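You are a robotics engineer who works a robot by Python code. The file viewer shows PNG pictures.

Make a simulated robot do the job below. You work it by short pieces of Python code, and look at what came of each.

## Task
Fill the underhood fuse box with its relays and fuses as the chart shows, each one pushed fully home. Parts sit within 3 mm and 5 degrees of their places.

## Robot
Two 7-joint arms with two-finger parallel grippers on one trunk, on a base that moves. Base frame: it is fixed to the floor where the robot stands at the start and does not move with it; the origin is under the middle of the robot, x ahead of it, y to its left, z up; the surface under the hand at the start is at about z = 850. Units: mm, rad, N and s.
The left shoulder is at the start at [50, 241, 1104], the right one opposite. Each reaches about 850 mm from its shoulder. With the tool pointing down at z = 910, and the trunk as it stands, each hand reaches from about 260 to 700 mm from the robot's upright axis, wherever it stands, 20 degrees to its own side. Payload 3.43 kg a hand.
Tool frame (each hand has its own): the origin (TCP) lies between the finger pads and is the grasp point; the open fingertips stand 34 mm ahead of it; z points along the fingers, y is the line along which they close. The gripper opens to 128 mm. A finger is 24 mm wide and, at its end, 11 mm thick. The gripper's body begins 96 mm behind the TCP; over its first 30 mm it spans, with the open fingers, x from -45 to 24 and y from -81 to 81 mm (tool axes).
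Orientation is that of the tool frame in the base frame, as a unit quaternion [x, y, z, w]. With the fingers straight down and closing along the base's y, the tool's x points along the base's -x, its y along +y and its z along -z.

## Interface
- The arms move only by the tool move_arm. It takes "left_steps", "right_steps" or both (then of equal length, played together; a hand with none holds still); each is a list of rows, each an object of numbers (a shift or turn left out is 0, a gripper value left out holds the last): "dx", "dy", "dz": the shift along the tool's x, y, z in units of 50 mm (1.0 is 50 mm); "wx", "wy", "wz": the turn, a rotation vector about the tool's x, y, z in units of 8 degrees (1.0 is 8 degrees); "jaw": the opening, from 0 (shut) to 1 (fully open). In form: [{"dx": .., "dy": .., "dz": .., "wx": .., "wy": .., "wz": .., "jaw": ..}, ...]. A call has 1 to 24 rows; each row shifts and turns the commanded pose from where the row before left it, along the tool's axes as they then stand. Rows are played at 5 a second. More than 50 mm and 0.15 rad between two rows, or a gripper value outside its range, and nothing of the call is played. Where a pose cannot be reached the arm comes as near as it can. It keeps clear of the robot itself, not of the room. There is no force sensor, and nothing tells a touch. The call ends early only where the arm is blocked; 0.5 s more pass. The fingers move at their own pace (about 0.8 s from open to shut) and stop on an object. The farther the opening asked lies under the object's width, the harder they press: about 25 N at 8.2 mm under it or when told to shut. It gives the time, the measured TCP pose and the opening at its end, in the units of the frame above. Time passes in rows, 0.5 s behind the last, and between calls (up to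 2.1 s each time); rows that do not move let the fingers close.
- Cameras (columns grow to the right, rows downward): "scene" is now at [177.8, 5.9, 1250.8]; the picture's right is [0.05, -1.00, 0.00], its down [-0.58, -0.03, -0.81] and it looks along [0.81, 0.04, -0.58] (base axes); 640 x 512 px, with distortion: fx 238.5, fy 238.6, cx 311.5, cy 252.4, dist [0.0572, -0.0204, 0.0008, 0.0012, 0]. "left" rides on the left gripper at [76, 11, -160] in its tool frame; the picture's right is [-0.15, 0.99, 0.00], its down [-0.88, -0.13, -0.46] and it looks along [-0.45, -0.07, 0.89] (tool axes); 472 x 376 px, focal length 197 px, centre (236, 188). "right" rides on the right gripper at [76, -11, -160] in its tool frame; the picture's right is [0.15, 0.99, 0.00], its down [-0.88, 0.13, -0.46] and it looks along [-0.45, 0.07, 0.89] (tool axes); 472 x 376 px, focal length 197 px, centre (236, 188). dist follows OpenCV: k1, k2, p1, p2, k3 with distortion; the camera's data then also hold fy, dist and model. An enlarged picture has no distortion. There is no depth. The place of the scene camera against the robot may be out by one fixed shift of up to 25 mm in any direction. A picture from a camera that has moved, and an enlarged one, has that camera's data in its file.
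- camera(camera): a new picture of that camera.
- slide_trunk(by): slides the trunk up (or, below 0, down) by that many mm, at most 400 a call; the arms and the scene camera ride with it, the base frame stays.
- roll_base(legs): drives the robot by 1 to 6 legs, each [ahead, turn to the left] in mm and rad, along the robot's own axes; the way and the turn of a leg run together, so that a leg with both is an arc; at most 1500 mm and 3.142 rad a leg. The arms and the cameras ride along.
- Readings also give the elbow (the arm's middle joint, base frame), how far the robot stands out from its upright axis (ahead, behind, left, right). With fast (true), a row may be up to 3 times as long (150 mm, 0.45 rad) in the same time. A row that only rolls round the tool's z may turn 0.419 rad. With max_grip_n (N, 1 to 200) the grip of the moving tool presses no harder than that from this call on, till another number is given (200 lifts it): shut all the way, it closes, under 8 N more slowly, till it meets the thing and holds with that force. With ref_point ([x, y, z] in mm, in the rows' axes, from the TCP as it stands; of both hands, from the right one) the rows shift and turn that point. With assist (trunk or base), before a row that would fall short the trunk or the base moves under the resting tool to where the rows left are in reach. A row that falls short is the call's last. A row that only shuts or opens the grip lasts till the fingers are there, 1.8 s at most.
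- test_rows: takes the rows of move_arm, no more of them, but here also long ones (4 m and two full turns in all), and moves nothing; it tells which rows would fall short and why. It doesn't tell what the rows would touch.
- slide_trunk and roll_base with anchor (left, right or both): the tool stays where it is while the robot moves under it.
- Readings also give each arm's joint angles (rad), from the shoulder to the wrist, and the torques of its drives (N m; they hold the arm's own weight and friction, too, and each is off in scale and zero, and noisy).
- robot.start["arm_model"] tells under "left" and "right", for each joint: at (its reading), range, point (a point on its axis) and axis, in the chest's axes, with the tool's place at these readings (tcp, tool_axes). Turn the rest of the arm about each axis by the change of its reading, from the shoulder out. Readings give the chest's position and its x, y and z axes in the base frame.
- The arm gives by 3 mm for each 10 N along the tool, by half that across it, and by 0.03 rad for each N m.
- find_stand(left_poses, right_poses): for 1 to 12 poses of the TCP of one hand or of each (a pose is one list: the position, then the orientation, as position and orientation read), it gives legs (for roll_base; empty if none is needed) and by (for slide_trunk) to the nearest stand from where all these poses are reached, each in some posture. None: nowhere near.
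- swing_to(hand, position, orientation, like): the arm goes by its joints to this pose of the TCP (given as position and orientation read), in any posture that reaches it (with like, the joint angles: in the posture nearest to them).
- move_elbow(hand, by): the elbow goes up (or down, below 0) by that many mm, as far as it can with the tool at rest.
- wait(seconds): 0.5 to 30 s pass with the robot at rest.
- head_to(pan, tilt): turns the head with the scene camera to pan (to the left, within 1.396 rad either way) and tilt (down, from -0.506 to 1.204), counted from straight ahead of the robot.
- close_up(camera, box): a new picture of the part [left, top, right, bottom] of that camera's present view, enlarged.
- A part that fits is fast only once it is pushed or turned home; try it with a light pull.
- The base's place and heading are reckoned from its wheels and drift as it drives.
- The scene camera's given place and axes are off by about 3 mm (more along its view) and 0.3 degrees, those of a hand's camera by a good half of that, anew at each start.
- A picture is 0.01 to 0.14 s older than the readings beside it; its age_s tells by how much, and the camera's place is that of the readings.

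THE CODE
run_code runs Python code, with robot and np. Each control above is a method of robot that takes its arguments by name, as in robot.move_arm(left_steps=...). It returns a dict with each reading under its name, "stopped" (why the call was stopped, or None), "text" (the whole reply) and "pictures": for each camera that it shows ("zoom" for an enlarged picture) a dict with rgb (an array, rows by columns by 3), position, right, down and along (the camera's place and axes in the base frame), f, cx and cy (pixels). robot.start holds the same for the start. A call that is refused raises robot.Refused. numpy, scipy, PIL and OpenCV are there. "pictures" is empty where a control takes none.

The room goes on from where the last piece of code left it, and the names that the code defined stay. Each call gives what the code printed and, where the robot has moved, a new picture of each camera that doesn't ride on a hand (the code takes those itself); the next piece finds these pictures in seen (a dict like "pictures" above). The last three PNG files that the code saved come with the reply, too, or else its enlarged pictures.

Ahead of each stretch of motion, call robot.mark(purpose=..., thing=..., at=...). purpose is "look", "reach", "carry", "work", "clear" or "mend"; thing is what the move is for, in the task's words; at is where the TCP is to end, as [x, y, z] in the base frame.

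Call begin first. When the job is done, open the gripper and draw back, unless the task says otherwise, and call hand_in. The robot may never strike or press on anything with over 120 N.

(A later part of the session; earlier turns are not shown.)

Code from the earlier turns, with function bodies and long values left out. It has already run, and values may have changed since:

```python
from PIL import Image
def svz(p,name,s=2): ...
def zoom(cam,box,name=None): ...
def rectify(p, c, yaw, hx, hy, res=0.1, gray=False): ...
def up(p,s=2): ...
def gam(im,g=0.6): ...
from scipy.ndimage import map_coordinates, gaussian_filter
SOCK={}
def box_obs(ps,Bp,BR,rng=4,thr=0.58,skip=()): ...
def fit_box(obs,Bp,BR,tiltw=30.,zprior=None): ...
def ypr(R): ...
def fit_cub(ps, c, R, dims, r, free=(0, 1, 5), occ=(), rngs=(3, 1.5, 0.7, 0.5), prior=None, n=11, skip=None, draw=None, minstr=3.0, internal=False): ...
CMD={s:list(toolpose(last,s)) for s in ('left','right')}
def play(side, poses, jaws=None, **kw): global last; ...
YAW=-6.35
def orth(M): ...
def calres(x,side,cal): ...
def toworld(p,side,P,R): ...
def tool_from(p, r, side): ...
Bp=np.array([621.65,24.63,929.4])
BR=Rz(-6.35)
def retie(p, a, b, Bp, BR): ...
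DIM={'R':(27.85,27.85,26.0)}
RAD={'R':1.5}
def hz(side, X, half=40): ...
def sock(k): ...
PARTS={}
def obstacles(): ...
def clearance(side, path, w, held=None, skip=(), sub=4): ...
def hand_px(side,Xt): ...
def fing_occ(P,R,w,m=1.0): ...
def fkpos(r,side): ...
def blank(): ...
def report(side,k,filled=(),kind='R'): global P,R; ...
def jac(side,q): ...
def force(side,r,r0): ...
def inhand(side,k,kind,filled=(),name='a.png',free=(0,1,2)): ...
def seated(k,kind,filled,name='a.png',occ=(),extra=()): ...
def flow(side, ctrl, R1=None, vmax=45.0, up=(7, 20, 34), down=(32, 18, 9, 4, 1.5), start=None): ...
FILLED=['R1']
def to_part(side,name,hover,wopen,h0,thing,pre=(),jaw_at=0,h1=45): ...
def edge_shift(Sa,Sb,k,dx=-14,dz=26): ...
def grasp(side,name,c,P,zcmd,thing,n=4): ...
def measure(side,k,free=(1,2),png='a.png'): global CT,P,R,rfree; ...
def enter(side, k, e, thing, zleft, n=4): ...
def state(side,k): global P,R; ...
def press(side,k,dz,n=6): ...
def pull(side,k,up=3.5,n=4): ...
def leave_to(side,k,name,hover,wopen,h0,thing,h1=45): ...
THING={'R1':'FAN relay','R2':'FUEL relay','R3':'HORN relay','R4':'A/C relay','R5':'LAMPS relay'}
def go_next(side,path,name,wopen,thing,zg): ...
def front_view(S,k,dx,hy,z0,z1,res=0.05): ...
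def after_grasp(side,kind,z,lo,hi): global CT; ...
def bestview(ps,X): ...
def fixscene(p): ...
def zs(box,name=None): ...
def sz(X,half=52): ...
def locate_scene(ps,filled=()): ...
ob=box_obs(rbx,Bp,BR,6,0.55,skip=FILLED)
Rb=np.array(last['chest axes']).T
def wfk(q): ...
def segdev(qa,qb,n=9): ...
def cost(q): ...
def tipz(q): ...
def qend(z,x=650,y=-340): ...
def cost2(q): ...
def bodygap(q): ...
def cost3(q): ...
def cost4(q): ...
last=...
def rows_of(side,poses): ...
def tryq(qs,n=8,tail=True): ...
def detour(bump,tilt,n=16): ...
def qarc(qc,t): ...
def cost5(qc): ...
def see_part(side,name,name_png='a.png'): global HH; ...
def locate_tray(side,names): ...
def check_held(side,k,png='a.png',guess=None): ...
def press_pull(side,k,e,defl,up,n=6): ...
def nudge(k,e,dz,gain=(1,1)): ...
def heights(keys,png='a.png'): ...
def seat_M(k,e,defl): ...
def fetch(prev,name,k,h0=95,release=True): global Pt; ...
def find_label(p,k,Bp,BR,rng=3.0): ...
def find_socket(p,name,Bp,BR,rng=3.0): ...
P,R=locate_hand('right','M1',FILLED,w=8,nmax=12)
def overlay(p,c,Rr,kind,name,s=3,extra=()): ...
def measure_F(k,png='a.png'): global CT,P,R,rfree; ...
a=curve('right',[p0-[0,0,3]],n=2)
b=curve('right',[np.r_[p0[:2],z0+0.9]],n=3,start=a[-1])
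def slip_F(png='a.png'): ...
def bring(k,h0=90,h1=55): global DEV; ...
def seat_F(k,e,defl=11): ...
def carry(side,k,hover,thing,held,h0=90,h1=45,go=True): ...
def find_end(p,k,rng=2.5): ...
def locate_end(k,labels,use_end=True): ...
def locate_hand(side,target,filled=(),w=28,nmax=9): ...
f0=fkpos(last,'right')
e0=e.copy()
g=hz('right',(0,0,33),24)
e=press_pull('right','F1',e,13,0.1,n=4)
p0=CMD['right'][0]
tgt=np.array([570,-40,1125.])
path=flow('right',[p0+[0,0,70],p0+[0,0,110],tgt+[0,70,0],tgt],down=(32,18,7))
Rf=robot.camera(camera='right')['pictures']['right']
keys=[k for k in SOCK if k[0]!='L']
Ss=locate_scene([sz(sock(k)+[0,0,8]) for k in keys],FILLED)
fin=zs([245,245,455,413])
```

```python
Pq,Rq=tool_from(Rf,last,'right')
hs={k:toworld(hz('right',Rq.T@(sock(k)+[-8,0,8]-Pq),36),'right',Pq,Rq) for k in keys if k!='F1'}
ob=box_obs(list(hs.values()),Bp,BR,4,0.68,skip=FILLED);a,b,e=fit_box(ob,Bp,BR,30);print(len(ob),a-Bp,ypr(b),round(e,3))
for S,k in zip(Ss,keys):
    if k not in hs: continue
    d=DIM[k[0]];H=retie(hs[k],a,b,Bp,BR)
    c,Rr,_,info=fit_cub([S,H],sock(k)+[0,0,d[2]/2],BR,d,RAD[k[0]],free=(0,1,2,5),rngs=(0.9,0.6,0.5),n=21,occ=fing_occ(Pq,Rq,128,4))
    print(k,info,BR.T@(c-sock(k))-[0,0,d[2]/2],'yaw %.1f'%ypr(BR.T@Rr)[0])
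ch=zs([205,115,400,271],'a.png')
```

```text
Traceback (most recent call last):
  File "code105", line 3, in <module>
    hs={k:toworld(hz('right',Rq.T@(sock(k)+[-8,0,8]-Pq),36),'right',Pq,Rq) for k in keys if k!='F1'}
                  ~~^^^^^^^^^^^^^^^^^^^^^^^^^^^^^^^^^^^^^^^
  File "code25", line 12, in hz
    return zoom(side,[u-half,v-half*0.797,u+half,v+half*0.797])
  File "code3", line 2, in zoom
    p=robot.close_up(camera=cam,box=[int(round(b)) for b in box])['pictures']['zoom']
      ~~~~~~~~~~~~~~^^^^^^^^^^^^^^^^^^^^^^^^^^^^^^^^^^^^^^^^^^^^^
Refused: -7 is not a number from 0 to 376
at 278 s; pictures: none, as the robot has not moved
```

```python
def hzc(X,half=36):
    u,v=hand_px('right',Rq.T@(X-Pq))[0];v=max(v,half*0.797+1);return toworld(zoom('right',[u-half,v-half*0.797,u+half,v+half*0.797]),'right',Pq,Rq)
hs={k:hzc(sock(k)+[-4,0,10]) for k in keys if k!='F1'}
ob=box_obs(list(hs.values()),Bp,BR,4,0.68,skip=FILLED);a,b,e=fit_box(ob,Bp,BR,30);print(len(ob),a-Bp,ypr(b),round(e,3))
for S,k in zip(Ss,keys):
    if k not in hs: continue
    d=DIM[k[0]];H=retie(hs[k],a,b,Bp,BR)
    c,Rr,_,info=fit_cub([S,H],sock(k)+[0,0,d[2]/2],BR,d,RAD[k[0]],free=(0,1,2,5),rngs=(0.9,0.6,0.5),n=21,occ=fing_occ(Pq,Rq,128,4))
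    print(k,info,BR.T@(c-sock(k))-[0,0,d[2]/2],'yaw %.1f'%ypr(BR.T@Rr)[0])
ch=zs([205,115,400,271],'a.png')
```

```text
36 [-0.42  0.12  0.34] [-6.52  0.06 -0.04] 0.021
R1 {'n': 231, 'inl': 213, 'mad': 0.028} [ 0.15 -0.2  -0.25] yaw 0.3
R2 {'n': 244, 'inl': 238, 'mad': 0.059} [ 0.07 -0.35  0.37] yaw -0.1
R3 {'n': 235, 'inl': 213, 'mad': 0.044} [ 0.27 -0.26  0.17] yaw 0.0
R4 {'n': 240, 'inl': 216, 'mad': 0.067} [-0.01 -0.13  0.34] yaw -0.3
R5 {'n': 103, 'inl': 91, 'mad': 0.058} [-0.27  0.42  1.05] yaw -0.1
M1 {'n': 202, 'inl': 193, 'mad': 0.052} [0.06 0.13 0.14] yaw -0.0
M2 {'n': 235, 'inl': 221, 'mad': 0.05} [ 0.22  0.15 -0.11] yaw -0.0
M3 {'n': 237, 'inl': 182, 'mad': 0.061} [ 0.25  0.1  -0.28] yaw 0.1
M4 {'n': 239, 'inl': 206, 'mad': 0.054} [ 0.19  0.25 -0.02] yaw 0.2
M5 {'n': 245, 'inl': 202, 'mad': 0.065} [0.15 0.31 0.08] yaw 0.2
M6 {'n': 242, 'inl': 216, 'mad': 0.053} [0.03 0.35 0.02] yaw 0.1
F2 {'n': 241, 'inl': 219, 'mad': 0.03} [0.15 0.15 0.15] yaw -0.0
F3 {'n': 248, 'inl': 233, 'mad': 0.058} [ 0.29  0.15 -0.12] yaw -0.4
F4 {'n': 250, 'inl': 221, 'mad': 0.062} [ 0.2   0.24 -0.04] yaw -0.3
F5 {'n': 235, 'inl': 190, 'mad': 0.055} [0.13 0.18 0.17] yaw 0.3
F6 {'n': 232, 'inl': 196, 'mad': 0.091} [ 0.4   0.17 -0.35] yaw 2.3
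F7 {'n': 232, 'inl': 191, 'mad': 0.07} [-0.01  0.27  0.26] yaw -0.2
F8 {'n': 239, 'inl': 217, 'mad': 0.061} [ 0.25  0.21 -0.11] yaw 0.9
F9 {'n': 245, 'inl': 218, 'mad': 0.06} [ 0.24  0.26 -0.04] yaw 0.6
at 278 s; pictures: a.png
```

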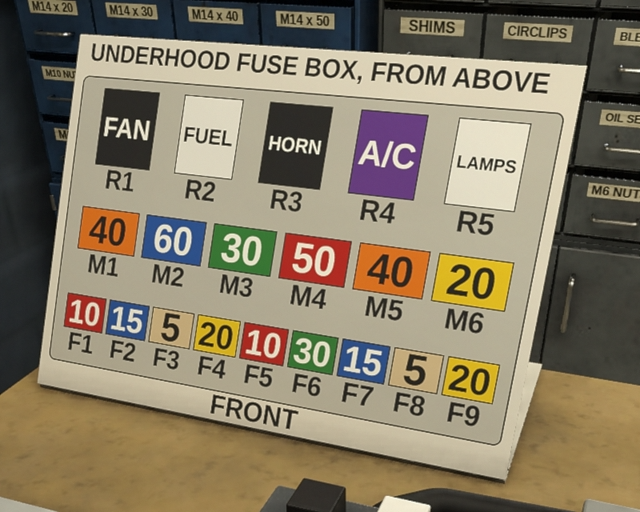

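```python
ims=[]
for k in ('R1','R2','R3','R4','R5'):
    H=retie(hs[k],a,b,Bp,BR);im=rectify(H,sock(k)+[0,0,26],YAW,27,19,0.1);ims.append(gam(im,0.6))
    g=rectify(H,sock(k)+[0,0,26],YAW,27,6,0.02,gray=True).mean(1);x=np.arange(27,-27.001,-0.02)[:len(g)];d=np.gradient(gaussian_filter(np.sqrt(np.maximum(g,1))*16,8))
    pk=[i for i in range(1,len(d)-1) if abs(d[i])>abs(d[i-1]) and abs(d[i])>=abs(d[i+1]) and abs(d[i])>0.12]
    print(k,[(round(float(x[i]),2),round(float(d[i]),2)) for i in pk])
    c,Rr,dd,info=fit_cub([H],sock(k)+[0,0,13],BR,DIM['R'],1.5,free=(0,1),rngs=(0.9,0.6,0.5),n=21);print('   hand only, at flush height:',BR.T@(c-sock(k)),info)
Image.fromarray(np.hstack(ims)).resize((1600,454)).save('a.png')
```

```text
R1 [(21.84, -0.94), (20.1, 0.24), (13.46, -1.8), (12.72, 0.76), (-12.36, 0.24), (-12.86, -1.04), (-13.56, -1.22), (-14.22, 1.11), (-19.28, -0.35), (-19.82, -0.35), (-20.48, 0.18), (-21.12, 0.17), (-22.04, 3.97), (-22.76, -2.87), (-23.34, 0.24), (-24.4, 2.3), (-26.02, -1.02)]
   hand only, at flush height: [ 0.05 -0.26 13.  ] {'n': 112, 'inl': 111, 'mad': 0.031}
R2 [(22.0, 0.22), (21.16, 0.14), (20.08, 0.73), (14.46, -0.13), (13.84, 3.09), (-12.52, -0.47), (-13.32, -1.07), (-13.88, -1.55), (-17.82, -0.15), (-19.1, -0.23), (-20.32, -2.29), (-20.92, 0.23), (-22.04, 3.73), (-22.76, -2.73), (-23.38, 0.36), (-24.56, 2.12), (-26.18, -0.61)]
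   hand only, at flush height: [ 0.16 -0.3  13.  ] {'n': 118, 'inl': 100, 'mad': 0.022}
R3 [(21.88, -0.25), (21.2, 0.85), (20.68, -1.17), (20.06, 0.77), (13.76, -2.03), (12.74, 0.53), (-12.06, 0.29), (-12.58, -1.16), (-13.3, -1.46), (-13.96, 0.96), (-14.92, 0.15), (-19.22, -0.34), (-19.76, -0.34), (-21.46, -0.16), (-22.06, 3.73), (-22.8, -2.74), (-23.44, 0.41), (-24.56, 2.01), (-26.18, -0.83)]
   hand only, at flush height: [ 0.3  -0.25 13.  ] {'n': 114, 'inl': 110, 'mad': 0.023}
R4 [(21.74, -0.24), (21.14, 0.52), (20.62, -0.61), (19.98, 0.61), (13.62, -0.72), (13.06, 0.18), (12.5, 0.25), (-12.26, 0.17), (-12.82, -0.84), (-13.58, -1.12), (-14.4, 0.22), (-18.72, -0.24), (-19.06, -0.24), (-19.68, -0.23), (-20.34, -0.42), (-21.08, 0.17), (-22.06, 3.5), (-22.84, -2.5), (-23.48, 0.41), (-24.5, 0.94)]
   hand only, at flush height: [ 0.12 -0.24 13.  ] {'n': 120, 'inl': 114, 'mad': 0.021}
R5 [(22.68, 1.0), (21.68, -0.75), (20.86, 1.07), (20.34, -0.84), (19.82, 0.5), (14.28, -0.15), (13.6, 2.39), (-12.82, -0.44), (-14.12, -1.34), (-18.6, -0.15), (-20.44, -0.99), (-21.1, 0.25), (-22.12, 2.73), (-22.84, -1.99), (-23.5, 0.3), (-24.46, 1.42), (-25.9, -0.66)]
   hand only, at flush height: [ 0.08  0.05 13.  ] {'n': 122, 'inl': 118, 'mad': 0.096}
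at 278 s; pictures: a.png
```

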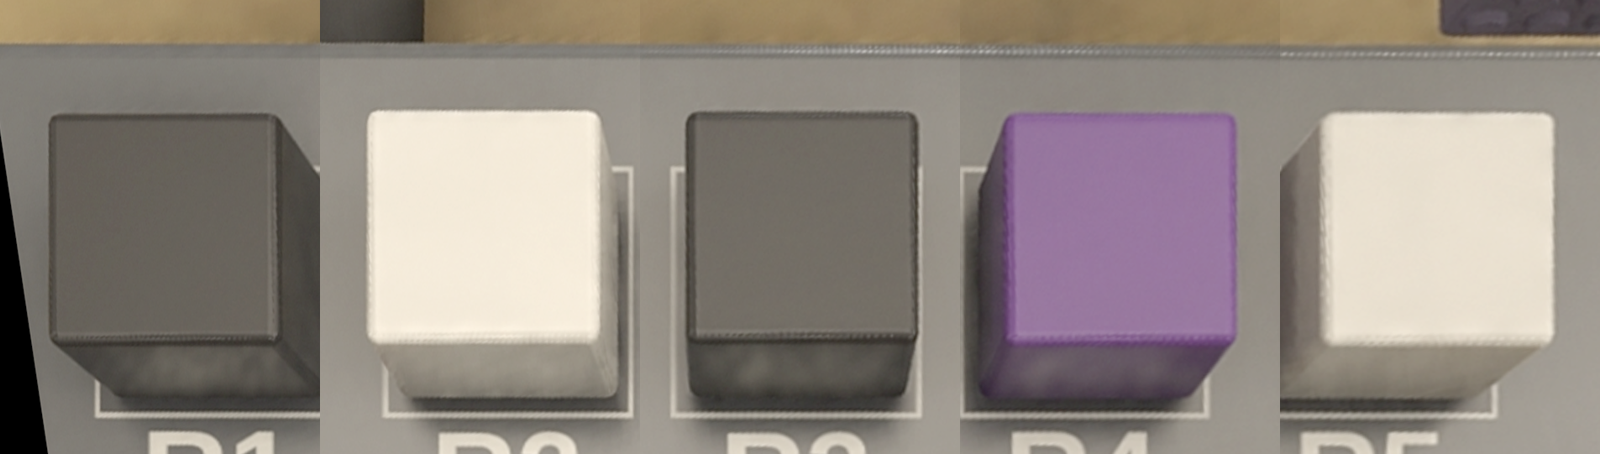

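Request:
hand_in()

```text
Handed in.
```

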